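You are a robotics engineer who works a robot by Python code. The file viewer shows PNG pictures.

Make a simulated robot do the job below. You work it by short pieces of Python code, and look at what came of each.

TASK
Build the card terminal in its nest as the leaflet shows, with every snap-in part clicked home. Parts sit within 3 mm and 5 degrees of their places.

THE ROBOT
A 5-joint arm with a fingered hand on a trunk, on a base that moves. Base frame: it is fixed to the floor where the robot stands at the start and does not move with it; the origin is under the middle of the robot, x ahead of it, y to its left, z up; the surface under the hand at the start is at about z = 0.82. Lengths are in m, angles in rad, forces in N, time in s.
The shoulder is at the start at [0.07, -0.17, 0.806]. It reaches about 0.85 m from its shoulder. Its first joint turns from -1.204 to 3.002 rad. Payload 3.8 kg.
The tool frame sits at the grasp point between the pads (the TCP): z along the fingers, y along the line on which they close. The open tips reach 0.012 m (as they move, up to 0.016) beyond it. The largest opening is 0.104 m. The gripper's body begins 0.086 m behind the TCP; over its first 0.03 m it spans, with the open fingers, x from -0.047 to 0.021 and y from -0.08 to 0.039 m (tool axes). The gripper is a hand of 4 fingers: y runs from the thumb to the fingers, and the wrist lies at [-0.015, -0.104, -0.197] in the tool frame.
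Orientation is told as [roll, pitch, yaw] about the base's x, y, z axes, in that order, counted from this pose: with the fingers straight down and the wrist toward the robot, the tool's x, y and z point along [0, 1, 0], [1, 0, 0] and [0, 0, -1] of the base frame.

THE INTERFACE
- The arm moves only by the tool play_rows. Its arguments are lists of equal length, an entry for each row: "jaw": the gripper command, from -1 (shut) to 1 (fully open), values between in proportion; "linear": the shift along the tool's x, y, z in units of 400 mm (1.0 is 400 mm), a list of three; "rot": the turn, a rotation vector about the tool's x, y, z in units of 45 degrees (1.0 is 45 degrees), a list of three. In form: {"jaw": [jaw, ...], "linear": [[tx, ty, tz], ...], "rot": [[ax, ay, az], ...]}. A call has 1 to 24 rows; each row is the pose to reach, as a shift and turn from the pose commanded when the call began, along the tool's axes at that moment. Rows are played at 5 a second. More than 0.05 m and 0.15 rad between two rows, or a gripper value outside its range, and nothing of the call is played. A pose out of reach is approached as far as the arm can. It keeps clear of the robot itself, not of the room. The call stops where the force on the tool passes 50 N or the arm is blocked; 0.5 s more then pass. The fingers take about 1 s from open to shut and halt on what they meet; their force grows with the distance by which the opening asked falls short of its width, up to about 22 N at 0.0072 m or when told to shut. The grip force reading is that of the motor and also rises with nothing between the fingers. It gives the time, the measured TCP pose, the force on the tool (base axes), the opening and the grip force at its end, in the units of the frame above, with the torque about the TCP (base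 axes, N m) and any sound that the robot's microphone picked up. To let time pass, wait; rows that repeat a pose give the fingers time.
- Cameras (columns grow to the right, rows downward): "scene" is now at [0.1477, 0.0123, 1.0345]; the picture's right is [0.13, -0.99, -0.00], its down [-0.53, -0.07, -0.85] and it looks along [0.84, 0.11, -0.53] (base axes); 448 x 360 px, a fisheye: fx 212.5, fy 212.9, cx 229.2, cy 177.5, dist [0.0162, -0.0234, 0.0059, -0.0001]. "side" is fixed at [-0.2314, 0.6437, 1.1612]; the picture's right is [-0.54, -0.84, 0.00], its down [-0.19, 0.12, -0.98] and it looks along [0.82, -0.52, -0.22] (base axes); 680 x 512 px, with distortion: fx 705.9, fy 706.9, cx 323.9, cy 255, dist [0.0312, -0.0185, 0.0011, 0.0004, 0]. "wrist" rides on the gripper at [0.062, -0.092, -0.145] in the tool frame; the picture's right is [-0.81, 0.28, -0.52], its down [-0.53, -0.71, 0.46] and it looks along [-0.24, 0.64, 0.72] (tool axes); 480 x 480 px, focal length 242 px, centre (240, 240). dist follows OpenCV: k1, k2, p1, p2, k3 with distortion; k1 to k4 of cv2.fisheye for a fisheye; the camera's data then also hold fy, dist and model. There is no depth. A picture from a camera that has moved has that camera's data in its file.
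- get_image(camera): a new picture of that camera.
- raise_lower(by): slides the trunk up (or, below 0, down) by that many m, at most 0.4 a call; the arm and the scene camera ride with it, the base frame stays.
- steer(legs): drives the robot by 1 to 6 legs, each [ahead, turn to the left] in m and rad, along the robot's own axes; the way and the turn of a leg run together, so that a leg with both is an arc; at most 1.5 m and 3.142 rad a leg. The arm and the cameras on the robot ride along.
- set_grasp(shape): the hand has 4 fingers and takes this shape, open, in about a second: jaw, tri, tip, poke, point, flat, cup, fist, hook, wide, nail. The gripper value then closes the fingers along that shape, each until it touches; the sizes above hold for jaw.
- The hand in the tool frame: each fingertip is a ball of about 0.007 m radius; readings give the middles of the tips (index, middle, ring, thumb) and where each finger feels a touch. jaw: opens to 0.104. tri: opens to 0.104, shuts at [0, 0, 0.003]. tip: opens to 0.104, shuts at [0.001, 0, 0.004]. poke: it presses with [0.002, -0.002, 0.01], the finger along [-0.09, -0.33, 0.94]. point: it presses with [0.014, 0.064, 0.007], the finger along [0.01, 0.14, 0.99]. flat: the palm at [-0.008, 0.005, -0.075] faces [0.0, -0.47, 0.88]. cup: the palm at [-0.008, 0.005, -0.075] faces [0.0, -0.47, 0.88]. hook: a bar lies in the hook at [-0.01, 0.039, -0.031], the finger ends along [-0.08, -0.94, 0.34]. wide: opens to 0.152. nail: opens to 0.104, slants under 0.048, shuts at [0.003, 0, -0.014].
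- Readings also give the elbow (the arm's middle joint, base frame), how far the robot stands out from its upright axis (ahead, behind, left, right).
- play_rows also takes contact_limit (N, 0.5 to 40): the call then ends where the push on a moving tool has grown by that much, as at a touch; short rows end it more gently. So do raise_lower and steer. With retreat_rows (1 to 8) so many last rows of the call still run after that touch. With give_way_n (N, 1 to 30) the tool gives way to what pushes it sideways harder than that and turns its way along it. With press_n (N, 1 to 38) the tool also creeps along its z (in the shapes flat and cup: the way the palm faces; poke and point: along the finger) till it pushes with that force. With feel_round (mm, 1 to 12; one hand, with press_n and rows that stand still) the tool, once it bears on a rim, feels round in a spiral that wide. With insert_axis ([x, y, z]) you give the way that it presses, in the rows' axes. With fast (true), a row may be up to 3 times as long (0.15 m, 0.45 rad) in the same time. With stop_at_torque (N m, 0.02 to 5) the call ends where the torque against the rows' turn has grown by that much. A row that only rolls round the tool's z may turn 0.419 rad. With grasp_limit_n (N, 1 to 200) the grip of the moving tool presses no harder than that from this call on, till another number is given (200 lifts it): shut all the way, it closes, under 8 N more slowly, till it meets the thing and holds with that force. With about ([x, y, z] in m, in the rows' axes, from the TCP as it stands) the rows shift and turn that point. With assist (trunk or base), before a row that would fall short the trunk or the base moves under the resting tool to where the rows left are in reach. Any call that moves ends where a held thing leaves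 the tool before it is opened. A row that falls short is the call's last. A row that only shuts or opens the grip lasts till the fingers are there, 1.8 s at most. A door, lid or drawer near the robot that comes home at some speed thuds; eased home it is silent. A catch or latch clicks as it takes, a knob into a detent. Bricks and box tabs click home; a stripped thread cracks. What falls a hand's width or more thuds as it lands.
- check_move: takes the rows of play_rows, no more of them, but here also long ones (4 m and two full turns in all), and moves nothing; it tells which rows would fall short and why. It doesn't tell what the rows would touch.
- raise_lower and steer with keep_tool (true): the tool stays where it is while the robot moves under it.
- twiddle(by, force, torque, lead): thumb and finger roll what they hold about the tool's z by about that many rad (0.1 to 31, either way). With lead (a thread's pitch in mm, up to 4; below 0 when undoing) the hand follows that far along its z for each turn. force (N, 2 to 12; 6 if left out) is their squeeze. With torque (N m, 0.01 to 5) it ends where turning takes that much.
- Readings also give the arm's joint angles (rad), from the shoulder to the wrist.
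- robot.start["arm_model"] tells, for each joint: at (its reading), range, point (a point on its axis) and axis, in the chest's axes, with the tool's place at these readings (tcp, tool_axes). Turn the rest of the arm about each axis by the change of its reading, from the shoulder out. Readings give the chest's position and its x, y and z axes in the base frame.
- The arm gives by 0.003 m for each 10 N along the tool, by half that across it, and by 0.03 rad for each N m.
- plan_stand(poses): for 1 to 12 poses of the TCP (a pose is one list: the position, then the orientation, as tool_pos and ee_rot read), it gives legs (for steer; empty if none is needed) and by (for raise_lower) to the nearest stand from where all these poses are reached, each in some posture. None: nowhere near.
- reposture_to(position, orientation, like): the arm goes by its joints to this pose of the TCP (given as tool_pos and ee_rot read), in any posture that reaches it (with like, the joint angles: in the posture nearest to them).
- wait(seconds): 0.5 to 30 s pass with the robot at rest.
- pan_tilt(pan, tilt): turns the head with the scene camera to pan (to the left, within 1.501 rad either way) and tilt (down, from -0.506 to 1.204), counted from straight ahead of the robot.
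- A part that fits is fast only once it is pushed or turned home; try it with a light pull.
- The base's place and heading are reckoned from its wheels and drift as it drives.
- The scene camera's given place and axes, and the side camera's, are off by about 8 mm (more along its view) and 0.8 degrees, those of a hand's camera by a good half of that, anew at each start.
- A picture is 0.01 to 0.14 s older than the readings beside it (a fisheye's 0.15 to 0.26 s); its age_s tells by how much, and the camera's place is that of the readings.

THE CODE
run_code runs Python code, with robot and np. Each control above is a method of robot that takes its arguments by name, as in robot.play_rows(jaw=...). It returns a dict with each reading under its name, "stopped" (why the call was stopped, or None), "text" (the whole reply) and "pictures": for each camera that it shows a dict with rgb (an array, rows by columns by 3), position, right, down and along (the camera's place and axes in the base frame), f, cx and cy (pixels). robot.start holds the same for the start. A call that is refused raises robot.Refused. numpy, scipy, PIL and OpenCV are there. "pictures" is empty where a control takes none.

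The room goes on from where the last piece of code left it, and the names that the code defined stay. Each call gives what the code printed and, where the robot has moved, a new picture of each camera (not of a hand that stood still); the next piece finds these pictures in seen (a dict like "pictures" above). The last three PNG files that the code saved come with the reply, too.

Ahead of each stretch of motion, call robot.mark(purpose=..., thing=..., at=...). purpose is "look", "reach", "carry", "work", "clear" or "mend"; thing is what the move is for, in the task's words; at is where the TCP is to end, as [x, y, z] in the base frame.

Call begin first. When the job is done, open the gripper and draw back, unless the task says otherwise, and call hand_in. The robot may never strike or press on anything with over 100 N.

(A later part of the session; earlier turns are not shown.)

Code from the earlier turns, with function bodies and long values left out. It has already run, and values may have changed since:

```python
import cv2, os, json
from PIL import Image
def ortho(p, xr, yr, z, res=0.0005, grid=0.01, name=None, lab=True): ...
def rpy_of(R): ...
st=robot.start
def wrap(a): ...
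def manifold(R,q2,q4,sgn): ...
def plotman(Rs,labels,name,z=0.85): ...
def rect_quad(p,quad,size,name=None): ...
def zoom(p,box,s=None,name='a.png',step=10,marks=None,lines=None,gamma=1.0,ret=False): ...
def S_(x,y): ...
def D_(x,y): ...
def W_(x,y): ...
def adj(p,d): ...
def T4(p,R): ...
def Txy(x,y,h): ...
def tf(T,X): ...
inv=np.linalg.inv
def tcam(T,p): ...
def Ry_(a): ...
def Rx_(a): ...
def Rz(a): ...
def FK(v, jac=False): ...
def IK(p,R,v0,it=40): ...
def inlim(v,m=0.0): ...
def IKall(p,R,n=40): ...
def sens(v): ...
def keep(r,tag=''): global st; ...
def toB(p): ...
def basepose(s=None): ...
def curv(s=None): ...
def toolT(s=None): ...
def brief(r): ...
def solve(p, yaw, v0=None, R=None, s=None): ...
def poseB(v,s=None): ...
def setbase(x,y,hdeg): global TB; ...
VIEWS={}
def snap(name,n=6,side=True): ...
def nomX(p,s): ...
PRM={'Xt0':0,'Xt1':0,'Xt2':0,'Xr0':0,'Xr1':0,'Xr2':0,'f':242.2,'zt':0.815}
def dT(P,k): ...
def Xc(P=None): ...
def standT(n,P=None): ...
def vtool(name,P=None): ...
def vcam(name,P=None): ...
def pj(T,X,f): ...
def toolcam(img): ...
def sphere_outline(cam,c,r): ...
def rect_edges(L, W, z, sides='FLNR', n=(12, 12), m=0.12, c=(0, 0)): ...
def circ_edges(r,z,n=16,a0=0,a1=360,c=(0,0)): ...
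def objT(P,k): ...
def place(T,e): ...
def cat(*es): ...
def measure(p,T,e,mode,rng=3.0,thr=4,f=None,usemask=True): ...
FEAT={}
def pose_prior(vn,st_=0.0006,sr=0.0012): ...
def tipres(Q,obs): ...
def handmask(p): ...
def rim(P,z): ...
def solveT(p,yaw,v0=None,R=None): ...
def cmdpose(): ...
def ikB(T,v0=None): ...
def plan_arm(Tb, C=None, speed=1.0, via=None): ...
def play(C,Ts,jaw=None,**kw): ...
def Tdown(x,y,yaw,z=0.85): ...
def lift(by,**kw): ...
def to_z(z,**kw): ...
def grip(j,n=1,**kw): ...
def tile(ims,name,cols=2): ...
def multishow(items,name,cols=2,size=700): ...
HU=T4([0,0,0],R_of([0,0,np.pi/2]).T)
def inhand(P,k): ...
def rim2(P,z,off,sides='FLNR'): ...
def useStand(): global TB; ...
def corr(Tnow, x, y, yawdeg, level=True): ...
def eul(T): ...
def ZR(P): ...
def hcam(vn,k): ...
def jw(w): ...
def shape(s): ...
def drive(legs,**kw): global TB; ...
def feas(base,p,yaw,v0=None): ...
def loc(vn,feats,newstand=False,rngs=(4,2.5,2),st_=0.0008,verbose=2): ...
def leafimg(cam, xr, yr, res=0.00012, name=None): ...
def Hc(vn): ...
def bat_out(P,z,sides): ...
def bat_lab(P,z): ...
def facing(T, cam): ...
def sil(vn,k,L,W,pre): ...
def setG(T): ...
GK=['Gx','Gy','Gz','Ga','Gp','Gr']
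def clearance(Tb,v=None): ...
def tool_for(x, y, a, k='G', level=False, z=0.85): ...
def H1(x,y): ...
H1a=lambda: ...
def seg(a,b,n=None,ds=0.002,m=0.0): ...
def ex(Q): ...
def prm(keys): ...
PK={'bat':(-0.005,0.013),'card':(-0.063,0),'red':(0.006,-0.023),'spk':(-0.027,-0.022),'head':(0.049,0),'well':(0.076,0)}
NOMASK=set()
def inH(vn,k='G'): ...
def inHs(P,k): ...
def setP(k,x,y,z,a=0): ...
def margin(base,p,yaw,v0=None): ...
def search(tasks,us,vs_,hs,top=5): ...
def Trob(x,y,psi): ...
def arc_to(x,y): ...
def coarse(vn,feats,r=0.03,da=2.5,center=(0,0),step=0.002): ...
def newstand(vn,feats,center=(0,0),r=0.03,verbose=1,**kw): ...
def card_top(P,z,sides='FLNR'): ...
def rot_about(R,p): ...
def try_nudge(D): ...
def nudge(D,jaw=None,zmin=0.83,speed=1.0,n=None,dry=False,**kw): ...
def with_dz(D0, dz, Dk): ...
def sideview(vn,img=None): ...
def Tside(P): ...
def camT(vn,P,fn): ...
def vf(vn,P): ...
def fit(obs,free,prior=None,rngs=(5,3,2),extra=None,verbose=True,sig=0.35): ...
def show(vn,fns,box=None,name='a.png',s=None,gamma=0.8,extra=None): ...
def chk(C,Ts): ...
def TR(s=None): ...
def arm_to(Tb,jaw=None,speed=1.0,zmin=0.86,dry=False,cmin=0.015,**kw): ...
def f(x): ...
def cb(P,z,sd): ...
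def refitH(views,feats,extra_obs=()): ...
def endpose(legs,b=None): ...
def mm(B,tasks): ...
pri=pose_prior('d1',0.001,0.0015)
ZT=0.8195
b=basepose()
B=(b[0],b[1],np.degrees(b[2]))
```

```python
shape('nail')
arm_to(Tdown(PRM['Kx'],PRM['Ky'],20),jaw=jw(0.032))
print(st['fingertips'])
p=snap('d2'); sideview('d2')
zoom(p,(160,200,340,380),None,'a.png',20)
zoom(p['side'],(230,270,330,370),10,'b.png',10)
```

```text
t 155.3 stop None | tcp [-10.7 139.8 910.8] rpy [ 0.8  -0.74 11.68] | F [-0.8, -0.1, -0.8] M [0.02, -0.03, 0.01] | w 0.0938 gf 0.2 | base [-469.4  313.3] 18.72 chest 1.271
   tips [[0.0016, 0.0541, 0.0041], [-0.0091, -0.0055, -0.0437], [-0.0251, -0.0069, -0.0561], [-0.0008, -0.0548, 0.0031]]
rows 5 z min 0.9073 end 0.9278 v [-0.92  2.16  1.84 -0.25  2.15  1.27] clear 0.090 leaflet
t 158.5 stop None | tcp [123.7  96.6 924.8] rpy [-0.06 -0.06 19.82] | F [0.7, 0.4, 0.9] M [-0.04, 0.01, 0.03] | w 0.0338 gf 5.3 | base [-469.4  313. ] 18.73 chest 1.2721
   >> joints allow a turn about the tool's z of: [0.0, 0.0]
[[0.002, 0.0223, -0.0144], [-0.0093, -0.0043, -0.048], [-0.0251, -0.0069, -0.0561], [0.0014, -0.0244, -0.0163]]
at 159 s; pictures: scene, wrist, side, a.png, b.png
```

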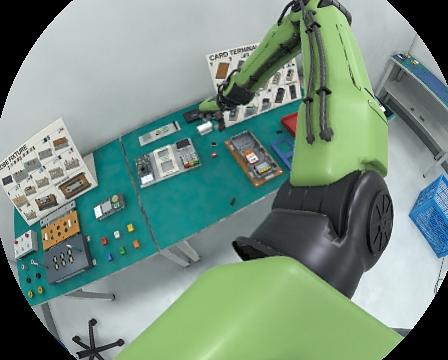

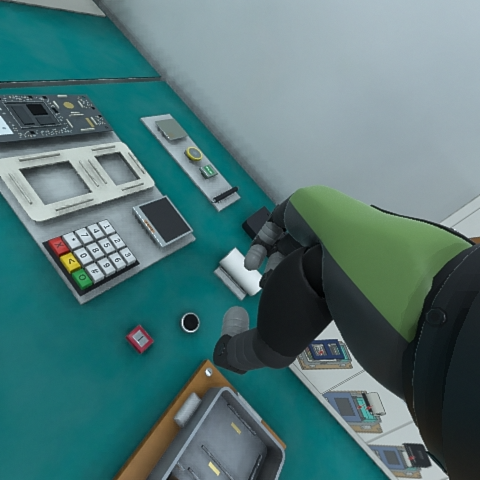

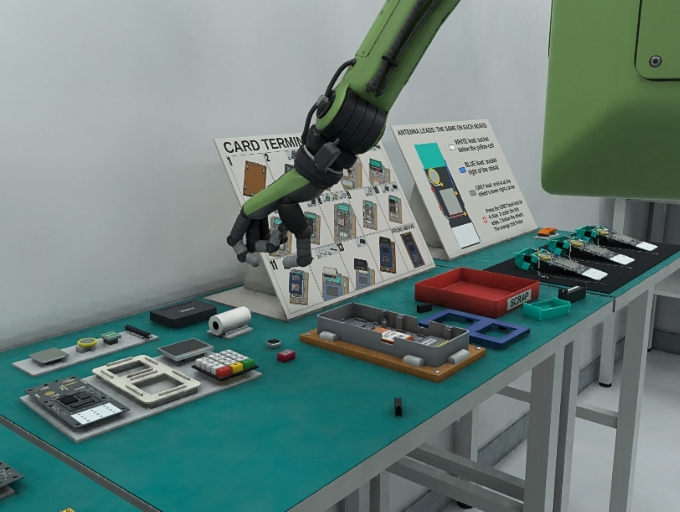

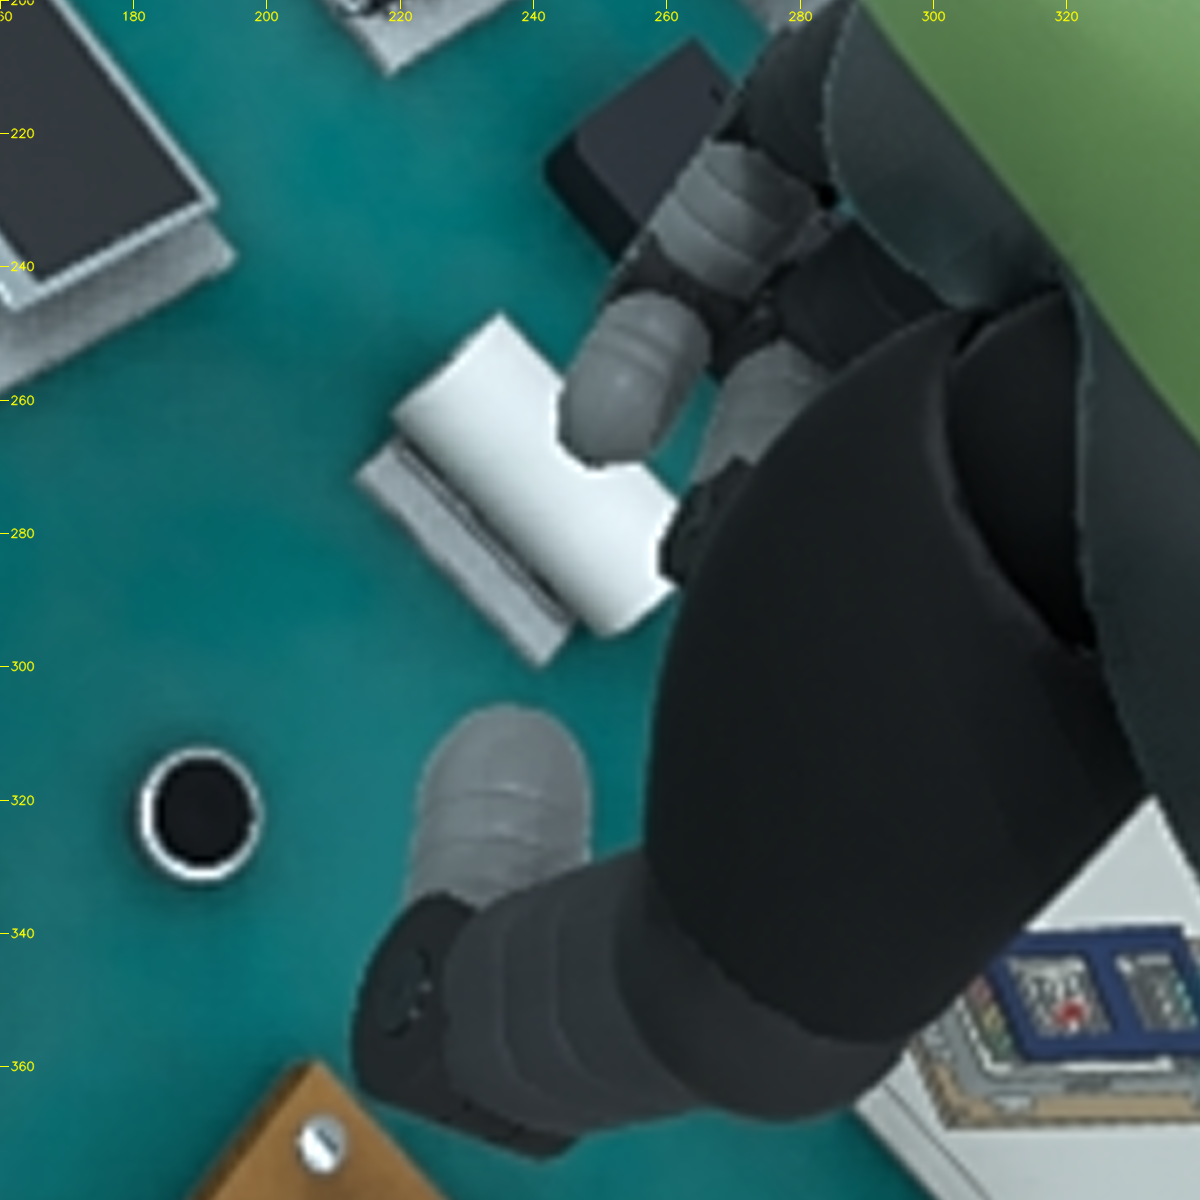

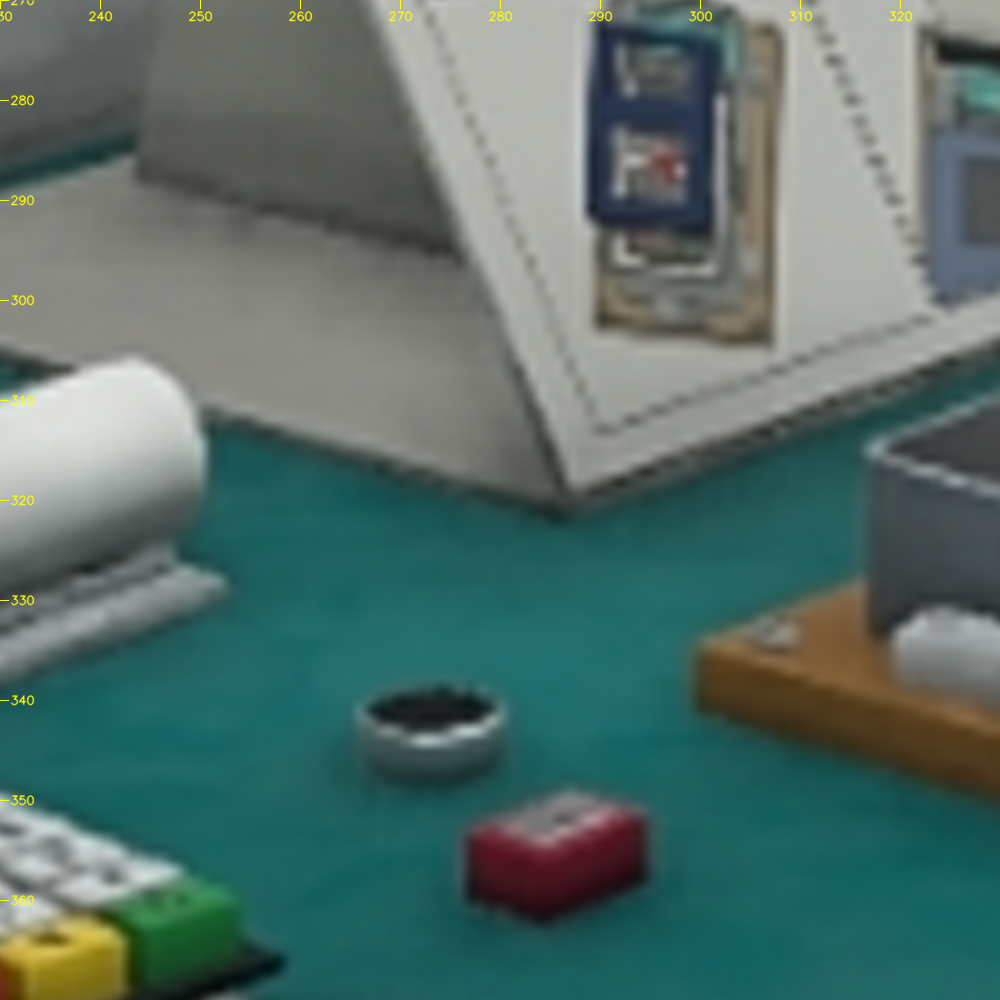

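```python
loc('d2',['rim1i','nL','nFl','sFL','pW','pH','Sin'],True,verbose=2)
fit([('d0','Sin'),('c21','Sin'),('d2','Sin'),('d0s','Sin')],['Kx','Ky','Kz','Kd1'],{'Kz':(ZT+0.007,0.002)},rngs=(2.5,1.5))
def toolplane(cam,Tt,yr=(-0.07,0.07),zr=(-0.06,0.02),x=0.0,res=0.0001,name=None):
    ys=np.arange(yr[1],yr[0],-res); zs=np.arange(zr[0],zr[1],res); ZZ,YY=np.meshgrid(zs,ys,indexing='ij')
    X=tf(Tt,np.stack([np.full_like(YY,x),YY,ZZ],-1).reshape(-1,3)); uv=cam(X).reshape(YY.shape+(2,)).astype(np.float32)
    return uv,ys,zs
def sideplane(vn,yr=(-0.07,0.07),zr=(-0.06,0.02),x=0.0,res=0.0001,name='b.png',gamma=0.7):
    uv,ys,zs=toolplane(lambda X: pj(Tside(PRM),X,vf(vn+'s',PRM)),vtool(vn),yr,zr,x,res)
    o=cv2.remap(VIEWS[vn+'s']['rgb'],uv[...,0],uv[...,1],cv2.INTER_CUBIC); o=np.ascontiguousarray((255*(o/255.)**gamma).astype(np.uint8))
    for y in np.arange(np.ceil(yr[0]/0.01)*0.01,yr[1],0.01):
        c=int((yr[1]-y)/res); cv2.putText(o,'%d'%round(y*1000),(c-10,14),0,0.45,(255,255,0),1,cv2.LINE_AA)
        for z in np.arange(np.ceil(zr[0]/0.005)*0.005,zr[1],0.005): cv2.circle(o,(c,int((z-zr[0])/res)),2,(255,0,255),-1)
    for z in np.arange(np.ceil(zr[0]/0.01)*0.01,zr[1],0.01): cv2.putText(o,'%d'%round(z*1000),(2,int((z-zr[0])/res)+4),0,0.45,(255,255,0),1,cv2.LINE_AA)
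    for t in VIEWS[vn]['st']['fingertips']: cv2.circle(o,(int((yr[1]-t[1])/res),int((t[2]-zr[0])/res)),int(0.007/res),(255,0,0),1,cv2.LINE_AA)
    if name: Image.fromarray(o).save(name)
    return o
sideplane('d2')
ortho(vcam('d2'),(0.06,0.145),(0.075,0.145),ZT+0.009,0.00008,0.005,'a.png');
```

```text
d2:rim1i 29/78 0.20 | d2:nL 14/30 0.15 | d2:nFl 8/8 0.13 | d2:sFL 10/10 0.44 | d2:pW 10/10 0.13 | d2:pH 10/10 0.21 | d2:Sin 20/20 0.62
d2.t0=-0.00(0.80)  d2.t1=0.01(0.80)  d2.t2=1.27(0.43)  d2.r0=0.01(0.08)  d2.r1=0.01(0.08)  d2.r2=0.00(0.09)  S4x=-0.11(0.83)  S4y=2.83(0.86)  S4h=0.06(0.14)
d0:Sin 20/20 0.24 | c21:Sin 20/20 0.18 | d2:Sin 20/20 0.34 | d0s:Sin 20/20 0.20
Kx=124.35(0.22)  Ky=96.88(0.15)  Kz=827.62(0.18)  Kd1=7.78(0.11)
at 159 s; pictures: b.png, a.png
```

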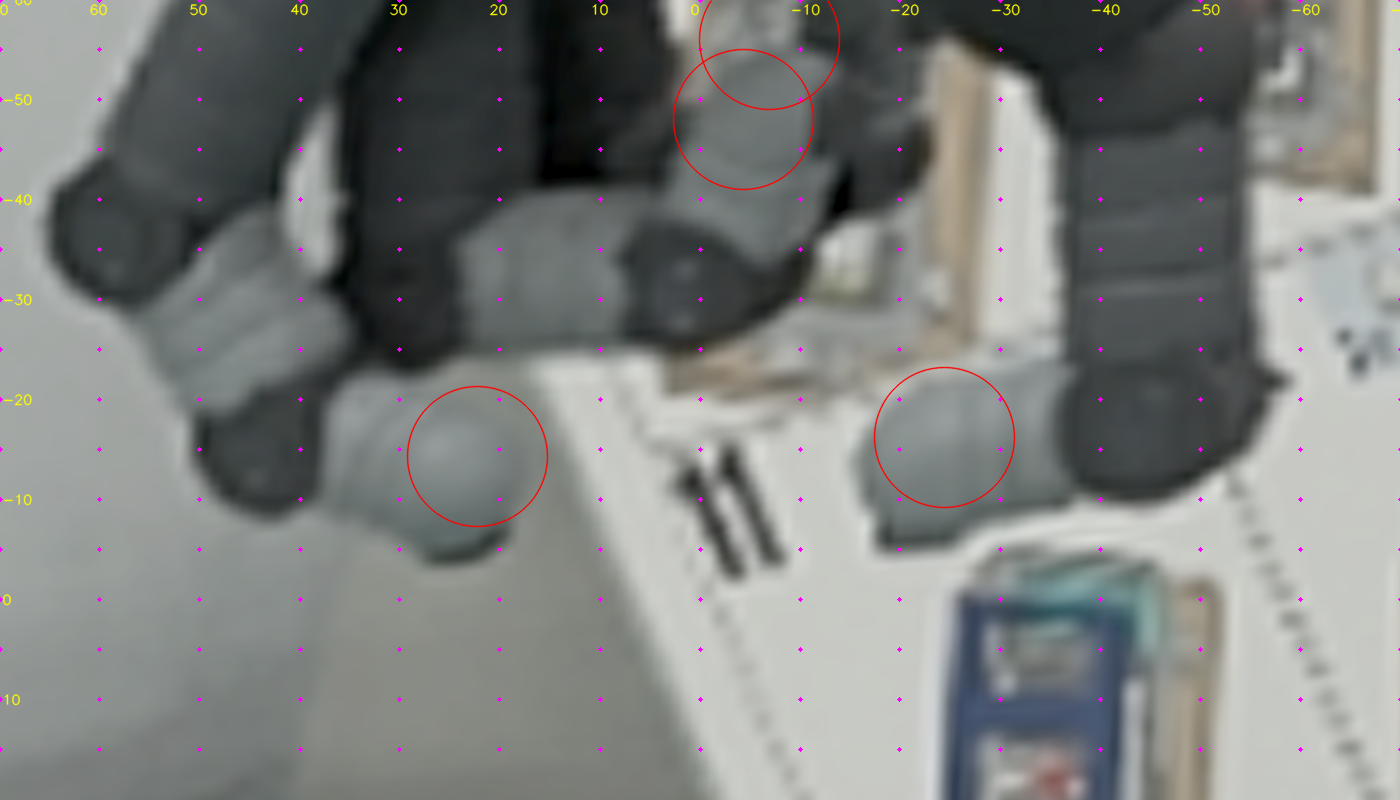

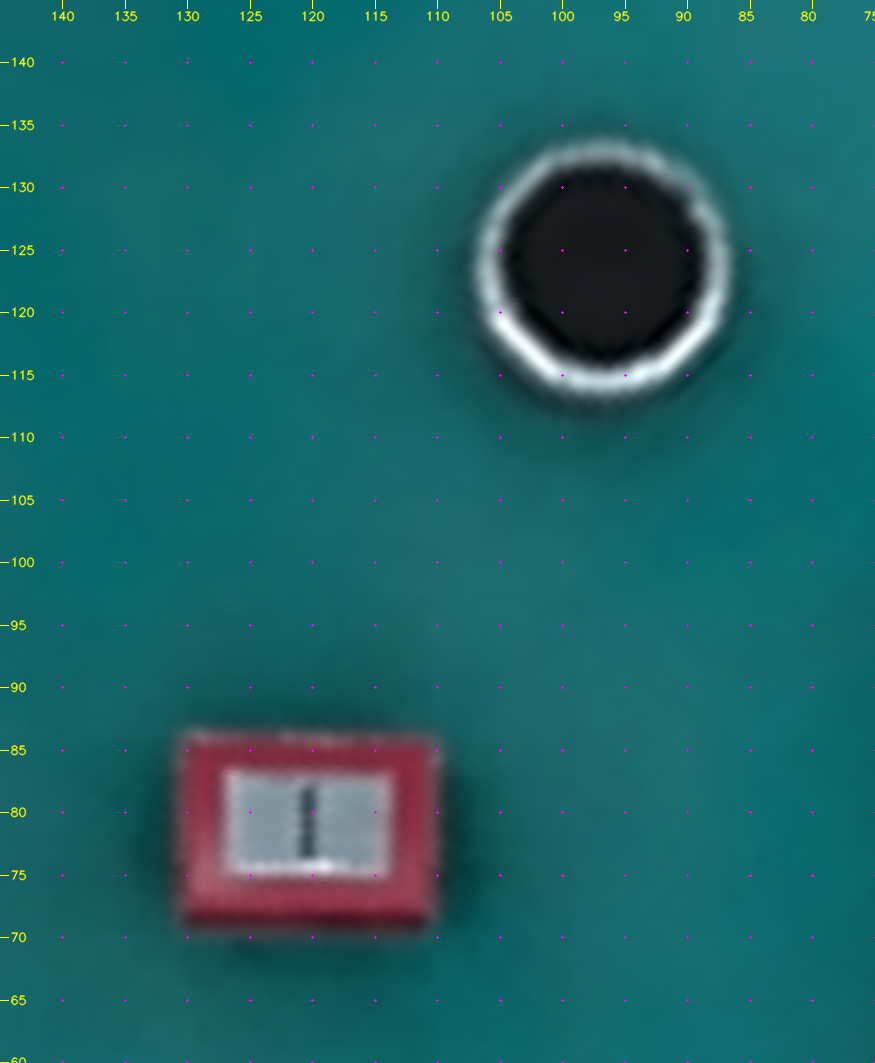

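```python
def aim(vn,tp,x,y,yaw):
    # correction that puts tool point tp (as seen in view vn) over (x,y) with the tool upright at yaw
    T=vtool(vn); Tt=Tdown(x,y,yaw,0); Tt[:3,3]=np.array([x,y,tf(T,tp)[2]])-Tt[:3,:3]@np.array(tp); return Tt@inv(T)
nudge(aim('d2',[0.002,0,-0.005],PRM['Kx'],PRM['Ky'],20))
to_z(0.828)
p=snap('d3'); sideview('d3')
loc('d3',['rim1i','nL','nFl','sFL','Sin'],verbose=2)
T=vtool('d3'); print('speaker in tool',(tf(inv(T),[PRM['Kx'],PRM['Ky'],PRM['Kz']])*1000).round(1),st['fingertips'])
show('d3',['Sin'],(180,220,300,340),'a.png'); sideplane('d3');
```

```text
nudge mm [ 2.03 -3.22  0.26] chest off -0.2
t 159.3 stop None | tcp [124.8  95.9 927.9] rpy [ 0.06  0.   20.23] | F [0.0, 0.3, 0.1] M [0.02, -0.03, -0.01] | w 0.0318 gf 0.0 | base [-469.8  315.9] 18.63 chest 1.2721
   >> joints allow a turn about the tool's z of: [0.0, 0.0]
t 161.0 stop None | tcp [126.1  96.  828. ] rpy [-0.29  0.23 20.18] | F [-0.7, 0.7, 0.4] M [-0.02, -0.03, 0.02] | w 0.0319 gf 0.1 | base [-469.7  316. ] 18.64 chest 1.173
d3:rim1i 24/78 0.21 | d3:nL 9/30 0.74 | d3:nFl 2/8 0.47 | d3:sFL 0/10 0.00 | d3:Sin 15/20 0.61
d3.t0=-0.90(0.28)  d3.t1=-0.75(0.23)  d3.t2=0.03(0.39)  d3.r0=0.03(0.08)  d3.r1=-0.03(0.08)  d3.r2=-0.06(0.07)
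speaker in tool [ 1.8 -0.2  0.4] [[0.0022, 0.0244, -0.013], [-0.0087, -0.0037, -0.0472], [-0.025, -0.0072, -0.0552], [0.0007, -0.0245, -0.0152]]
at 161 s; pictures: scene, wrist, side, a.png, b.png
```

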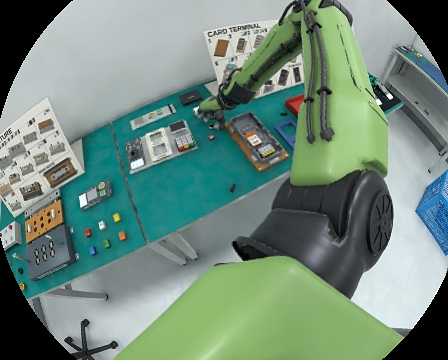

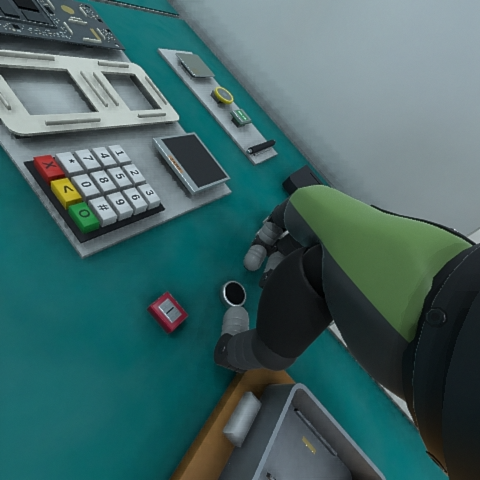

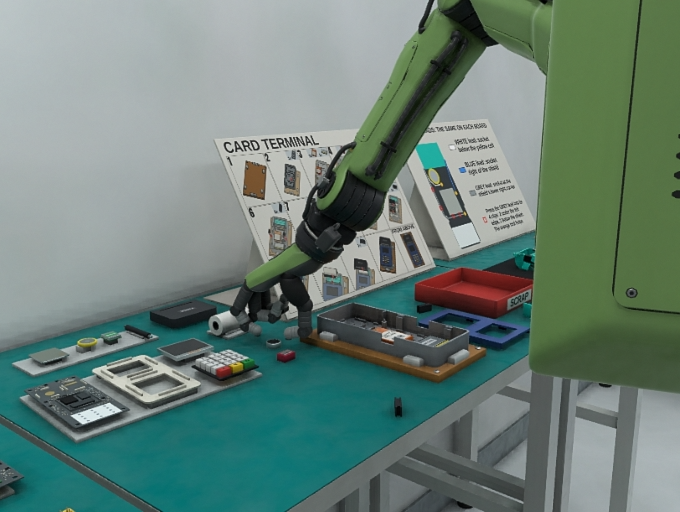

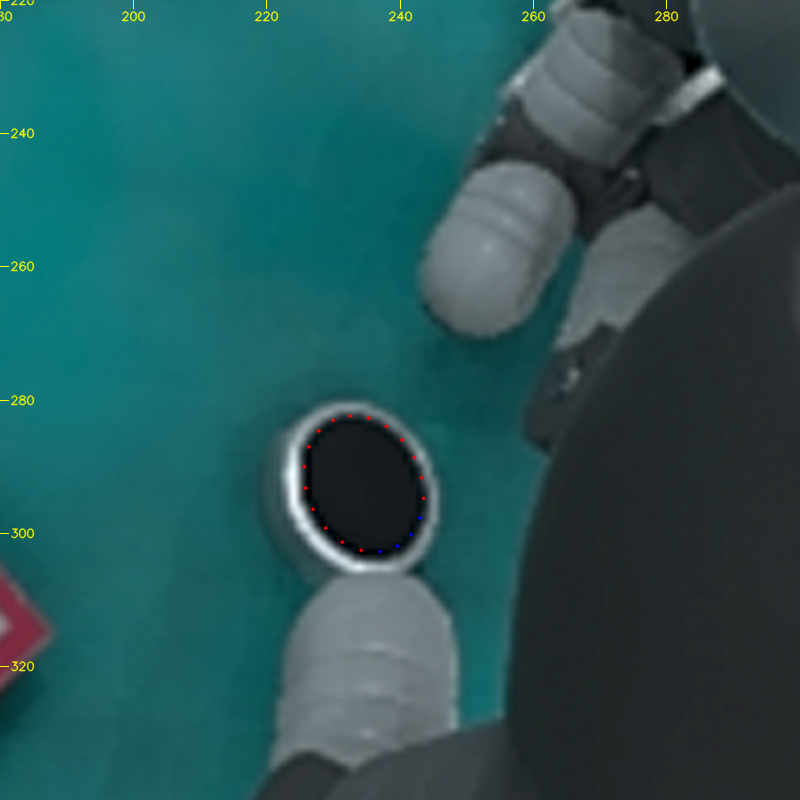

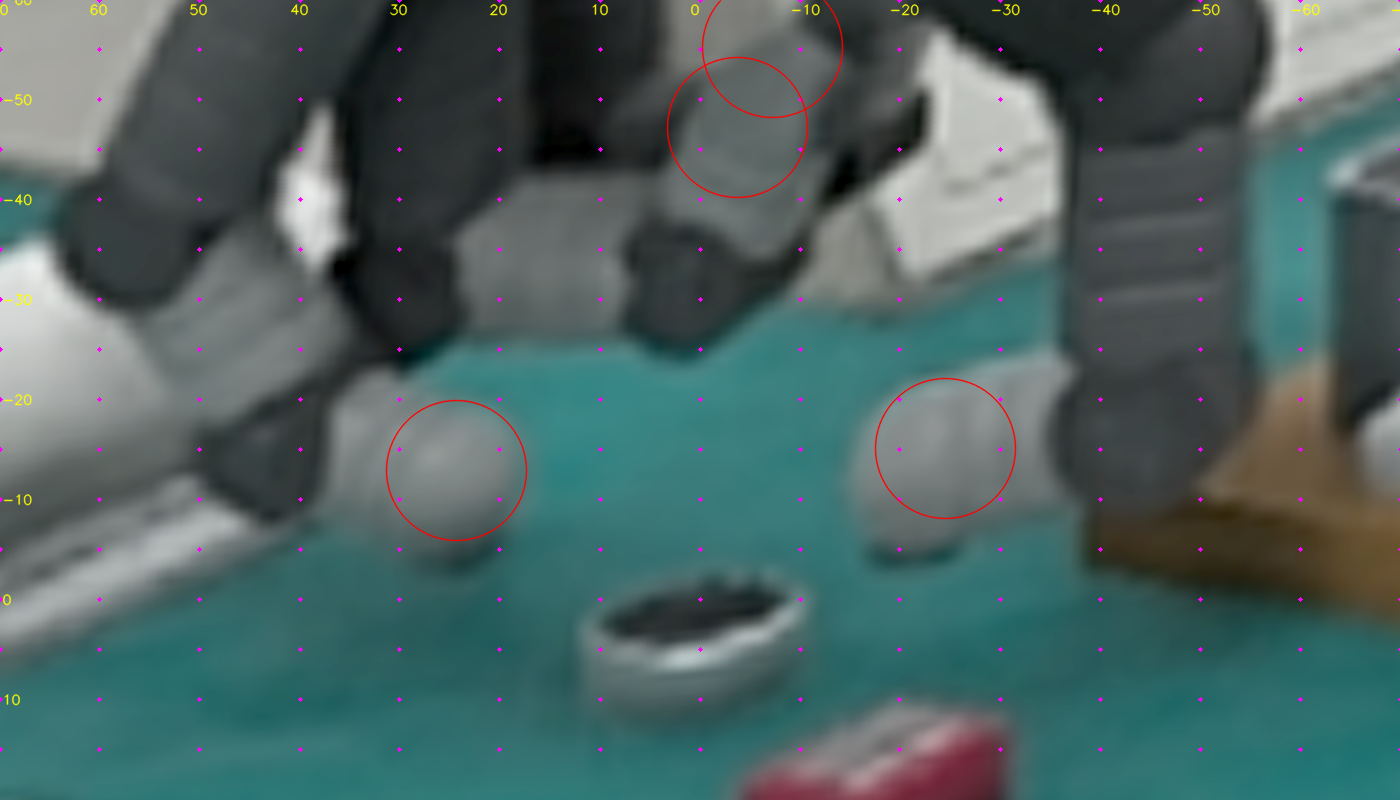

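```python
lift(-0.016,contact_limit=2.5)
grip(-1,grasp_limit_n=6)
p=snap('d4'); sideview('d4')
zoom(p,(190,220,310,340),8,'a.png',20); sideplane('d4');
```

```text
t 162.7 stop the force on the tool changed by as much as was asked; the commanded pose is now the measured one | tcp [126.3  94.5 815.4] rpy [ 0.   -0.17 20.18] | F [-0.2, -0.3, 1.4] M [0.01, 0.01, 0.02] | w 0.0319 gf 0.1 | base [-469.5  316. ] 18.61 chest 1.1576
   >> touch: [[0.0054, 0.0205, -0.0062], -, -, -]
   >> stopped: the force on the tool changed by as much as was asked; the commanded pose is now the measured one
t 163.8 stop None | tcp [126.3  94.5 815.1] rpy [ 0.   -0.11 20.18] | F [1.1, -0.1, 0.1] M [0.01, 0.02, -0.03] | w 0.0167 gf 6.0 | base [-469.4  315.9] 18.61 chest 1.1576
   >> mean force: [0.11, 0.09, 1.13]
   >> touch: [[0.0036, 0.0083, -0.0133], -, -, [0.0027, -0.0121, -0.0146]]
   >> joints allow a turn about the tool's z of: [0.0, 0.0]
   tips [[0.0029, 0.0143, -0.0135], [-0.0087, -0.0037, -0.0472], [-0.025, -0.0072, -0.0552], [0.0015, -0.0181, -0.0145]]
at 164 s; pictures: scene, wrist, side, a.png, b.png
```

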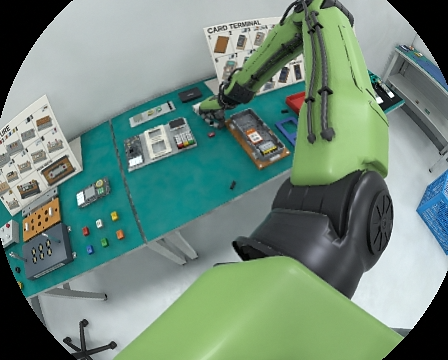

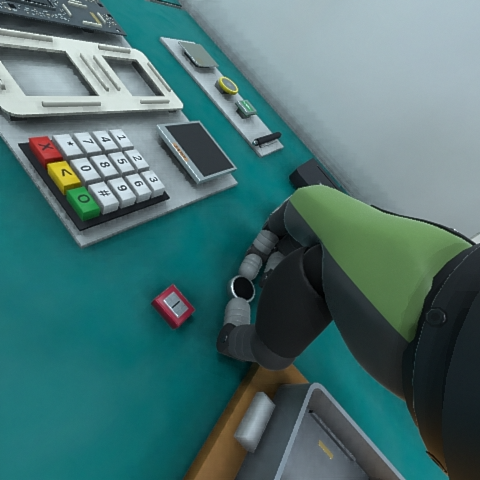

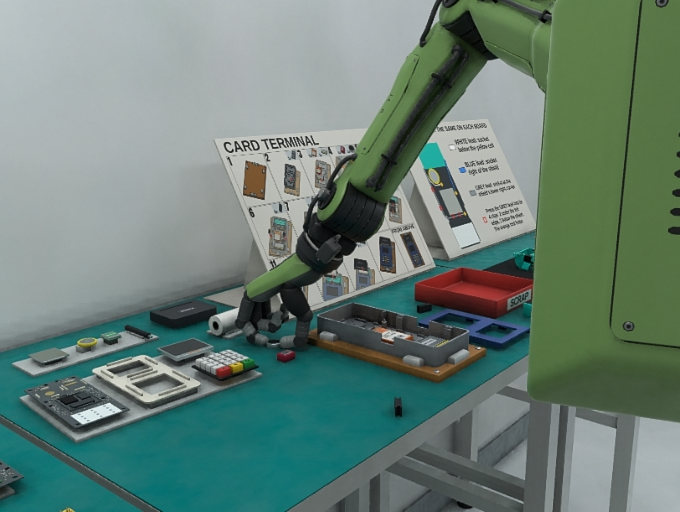

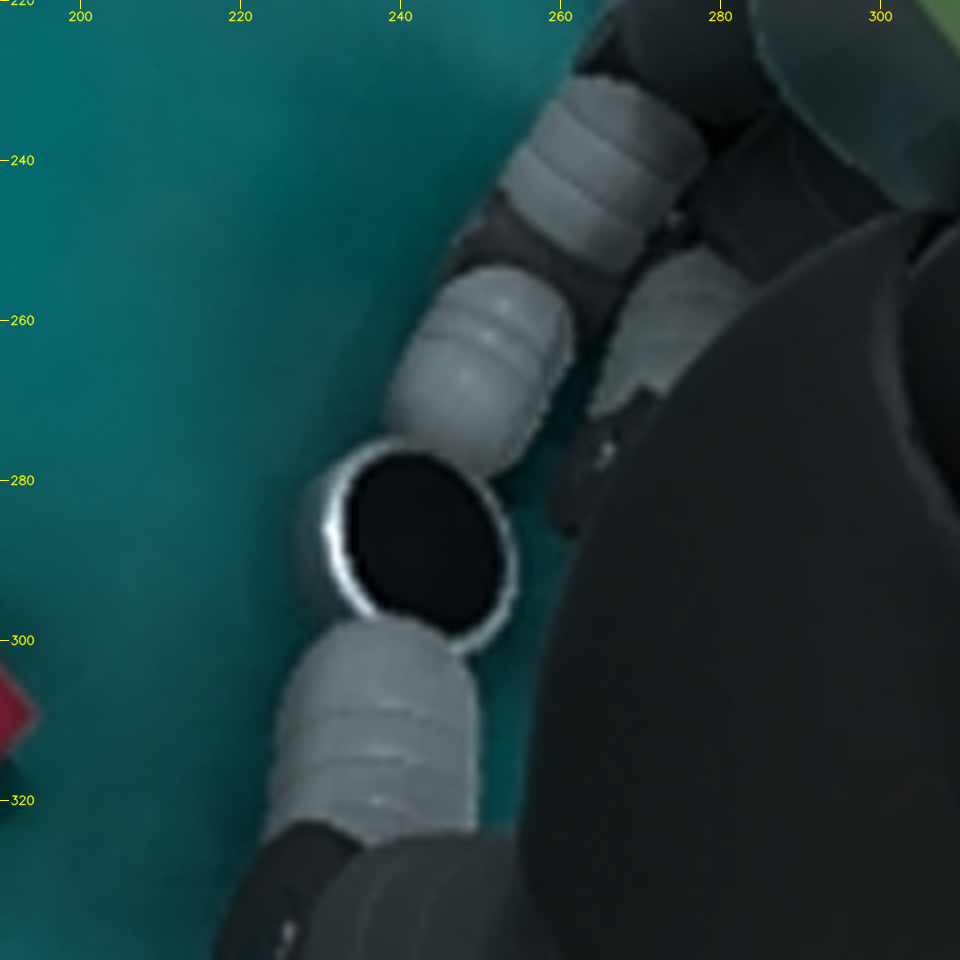

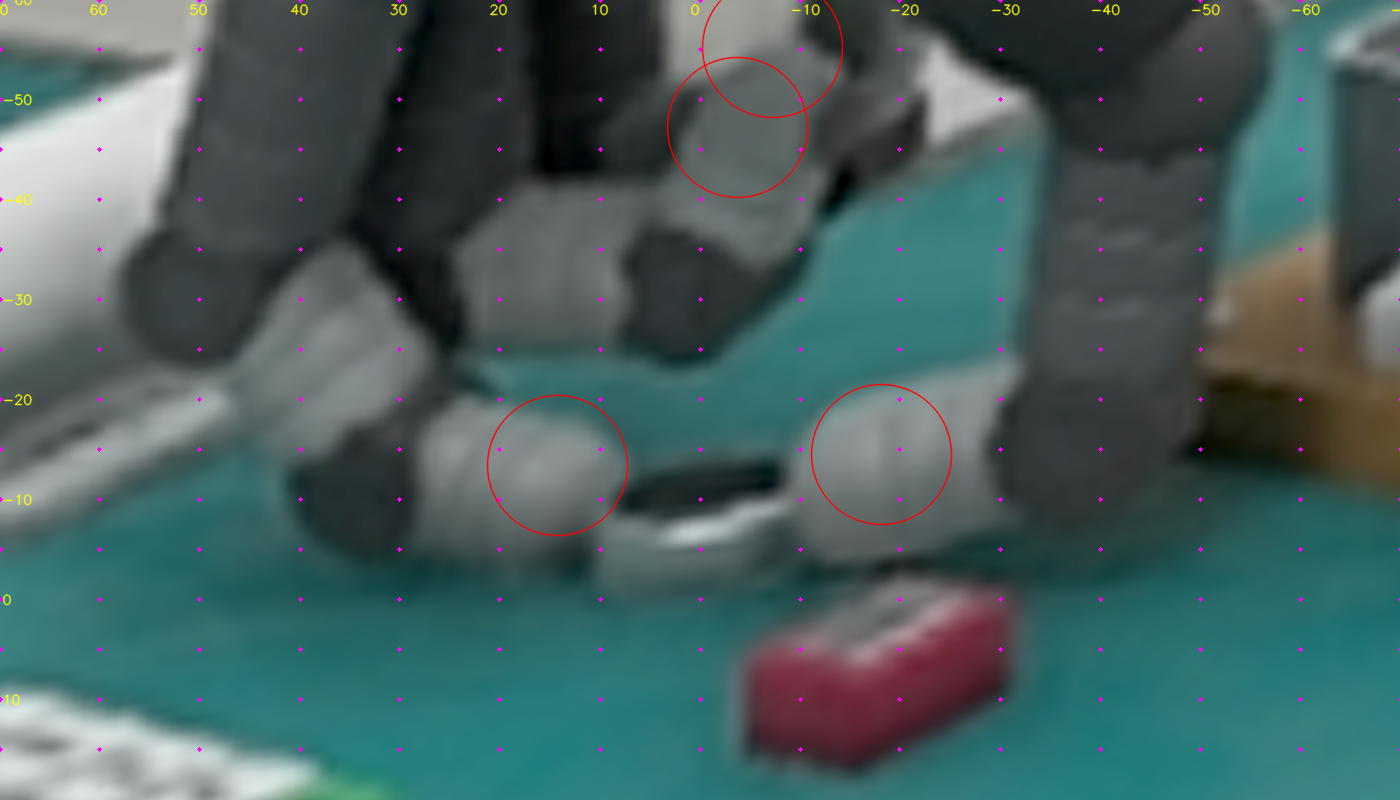

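```python
c=H1(*PK['spk'])
robot.mark(purpose='carry',thing='speaker',at=toB([c[0],c[1],0.838]))
FEAT['GSin']=(lambda P: place(inhand(P,'G'),circ_edges(P['Kd1'],0,24)),(-0.33,-0.33,-0.33),20,'tool'); NOMASK.add('GSin') if isinstance(NOMASK,set) else NOMASK.append('GSin')
setG(inv(HU)@T4([0.002,-0.0005,-0.0125],HU[:3,:3])); print([round(PRM[k],4) for k in GK])
fit([('d4','GSin')],['Gx','Gy'],{},rngs=(3,2,1.5))
lift(0.012)
p=snap('d5'); sideview('d5')
fit([('d5','GSin')],['Gx','Gy'],{},rngs=(3,2,1.5))
multishow([('d4',['GSin'],(215,255,275,315)),('d5',['GSin'],(215,255,275,315))],'a.png'); sideplane('d5');
```

```text
[np.float64(-0.002), np.float64(-0.0005), np.float64(0.0125), np.float64(0.0), np.float64(0.0), np.float64(0.0)]
d4:GSin 21/24 0.57
Gx=-2.73(0.19)  Gy=-0.88(0.19)
t 164.7 stop None | tcp [126.3  94.5 824.9] rpy [-0.    0.06 20.18] | F [0.4, -0.2, -0.8] M [-0.02, 0.0, 0.0] | w 0.0139 gf 6.1 | base [-469.4  315.9] 18.61 chest 1.169
   >> touch: [[0.0032, 0.0091, -0.0119], -, -, [0.0028, -0.0108, -0.0141]]
d5:GSin 20/24 0.63
Gx=-3.40(0.19)  Gy=0.40(0.20)
at 165 s; pictures: scene, wrist, side, a.png, b.png
```

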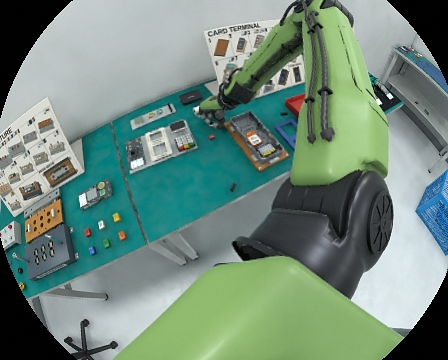

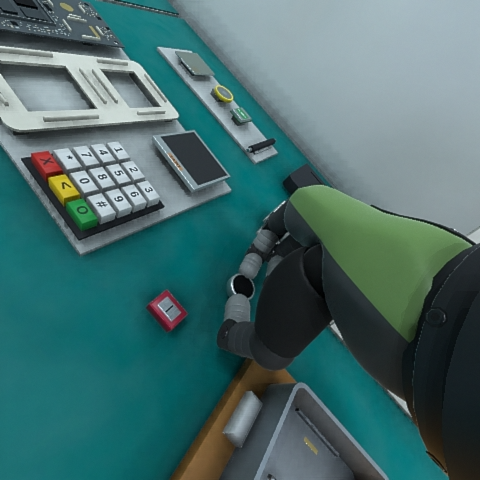

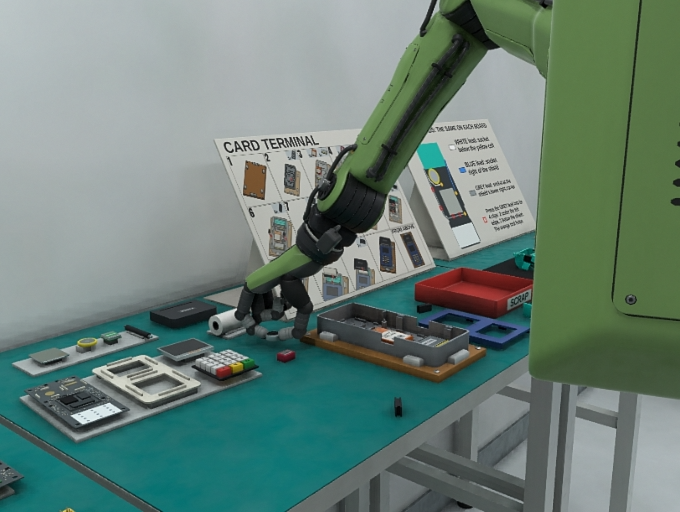

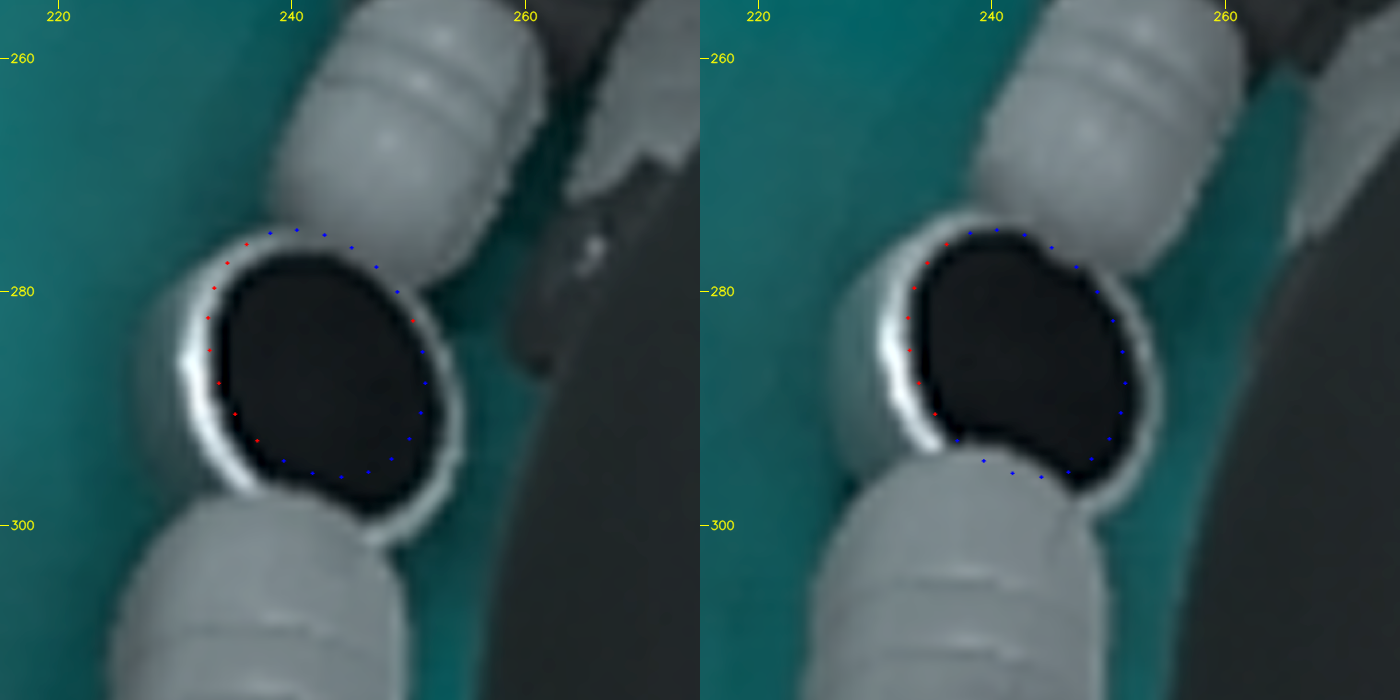

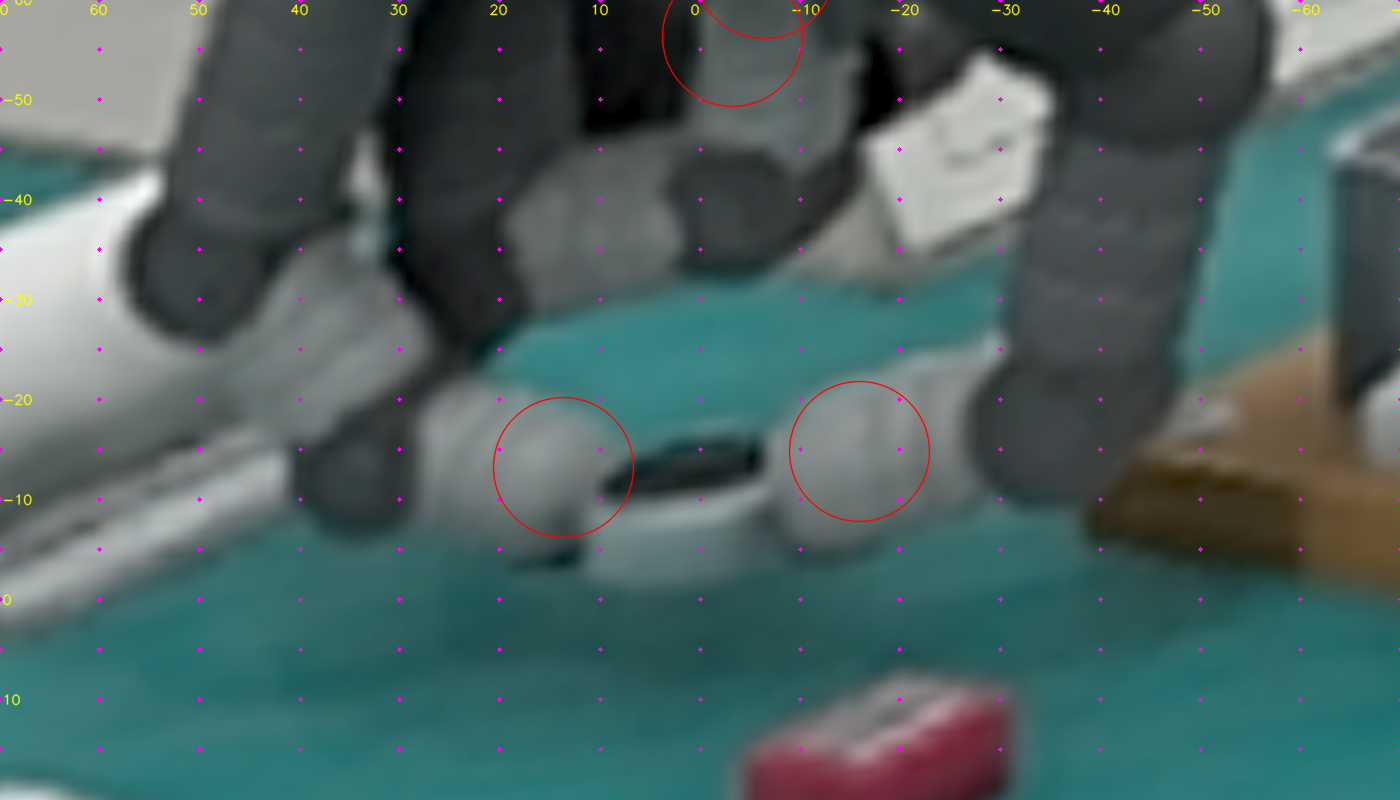

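```python
PRM['Gy']=0.001
Tg=tool_for(*H1(*PK['spk']),0); print(eul(Tg))
arm_to(Tg,dry=True);
```

```text
[-23.65 -23.3  837.5 ] mm [180.   0. 180.] deg
rows 12 z min 0.7400 end 0.7400 v [-1.14  1.84  1.42  0.79  0.73  1.17] clear 0.059 leaflet
[[119, 89, 819], [98, 70, 798], [70, 46, 776], [39, 20, 758], [9, -2, 747], [-15, -18, 741]] every row is in reach
at 165 s; pictures: scene, wrist, side
```

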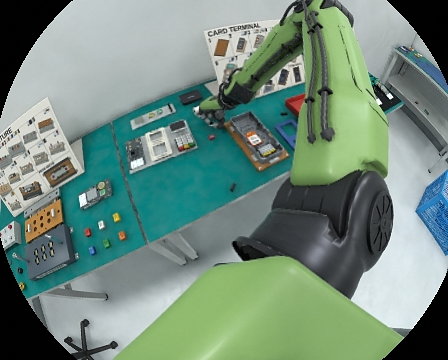

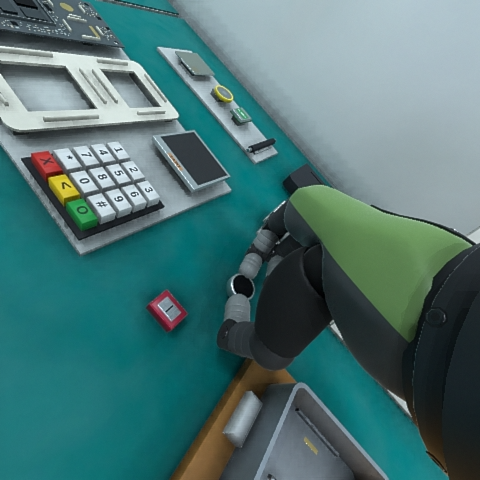

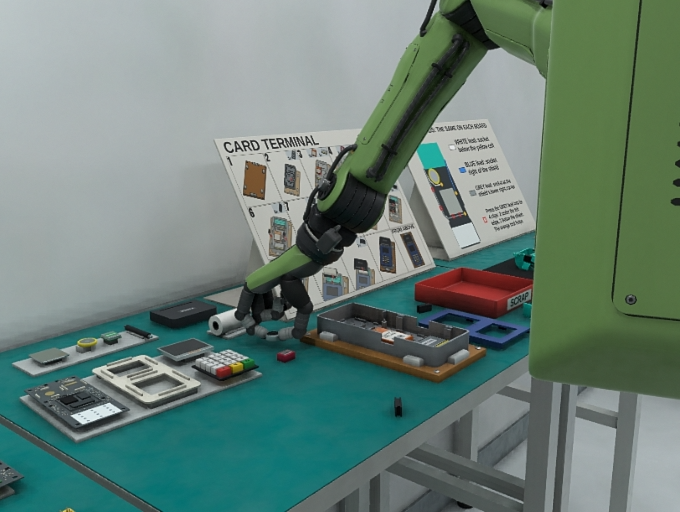

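```python
Tg=tool_for(*H1(*PK['spk']),-90); print(eul(Tg), np.degrees(rpy_of(Tg[:3,:3])))
arm_to(Tg,dry=True);
```

```text
[-28.05 -25.7  837.5 ] mm [180.   0.  90.] deg [ 0.  0. -0.]
rows 8 z min 0.6852 end 0.6852 v [-0.9   1.31  1.87 -0.49  1.57  1.17] clear 0.018 leaflet
[[118, 79, 817], [89, 35, 784], [40, -4, 739], [-10, -23, 699]] every row is in reach
at 165 s; pictures: scene, wrist, side
```

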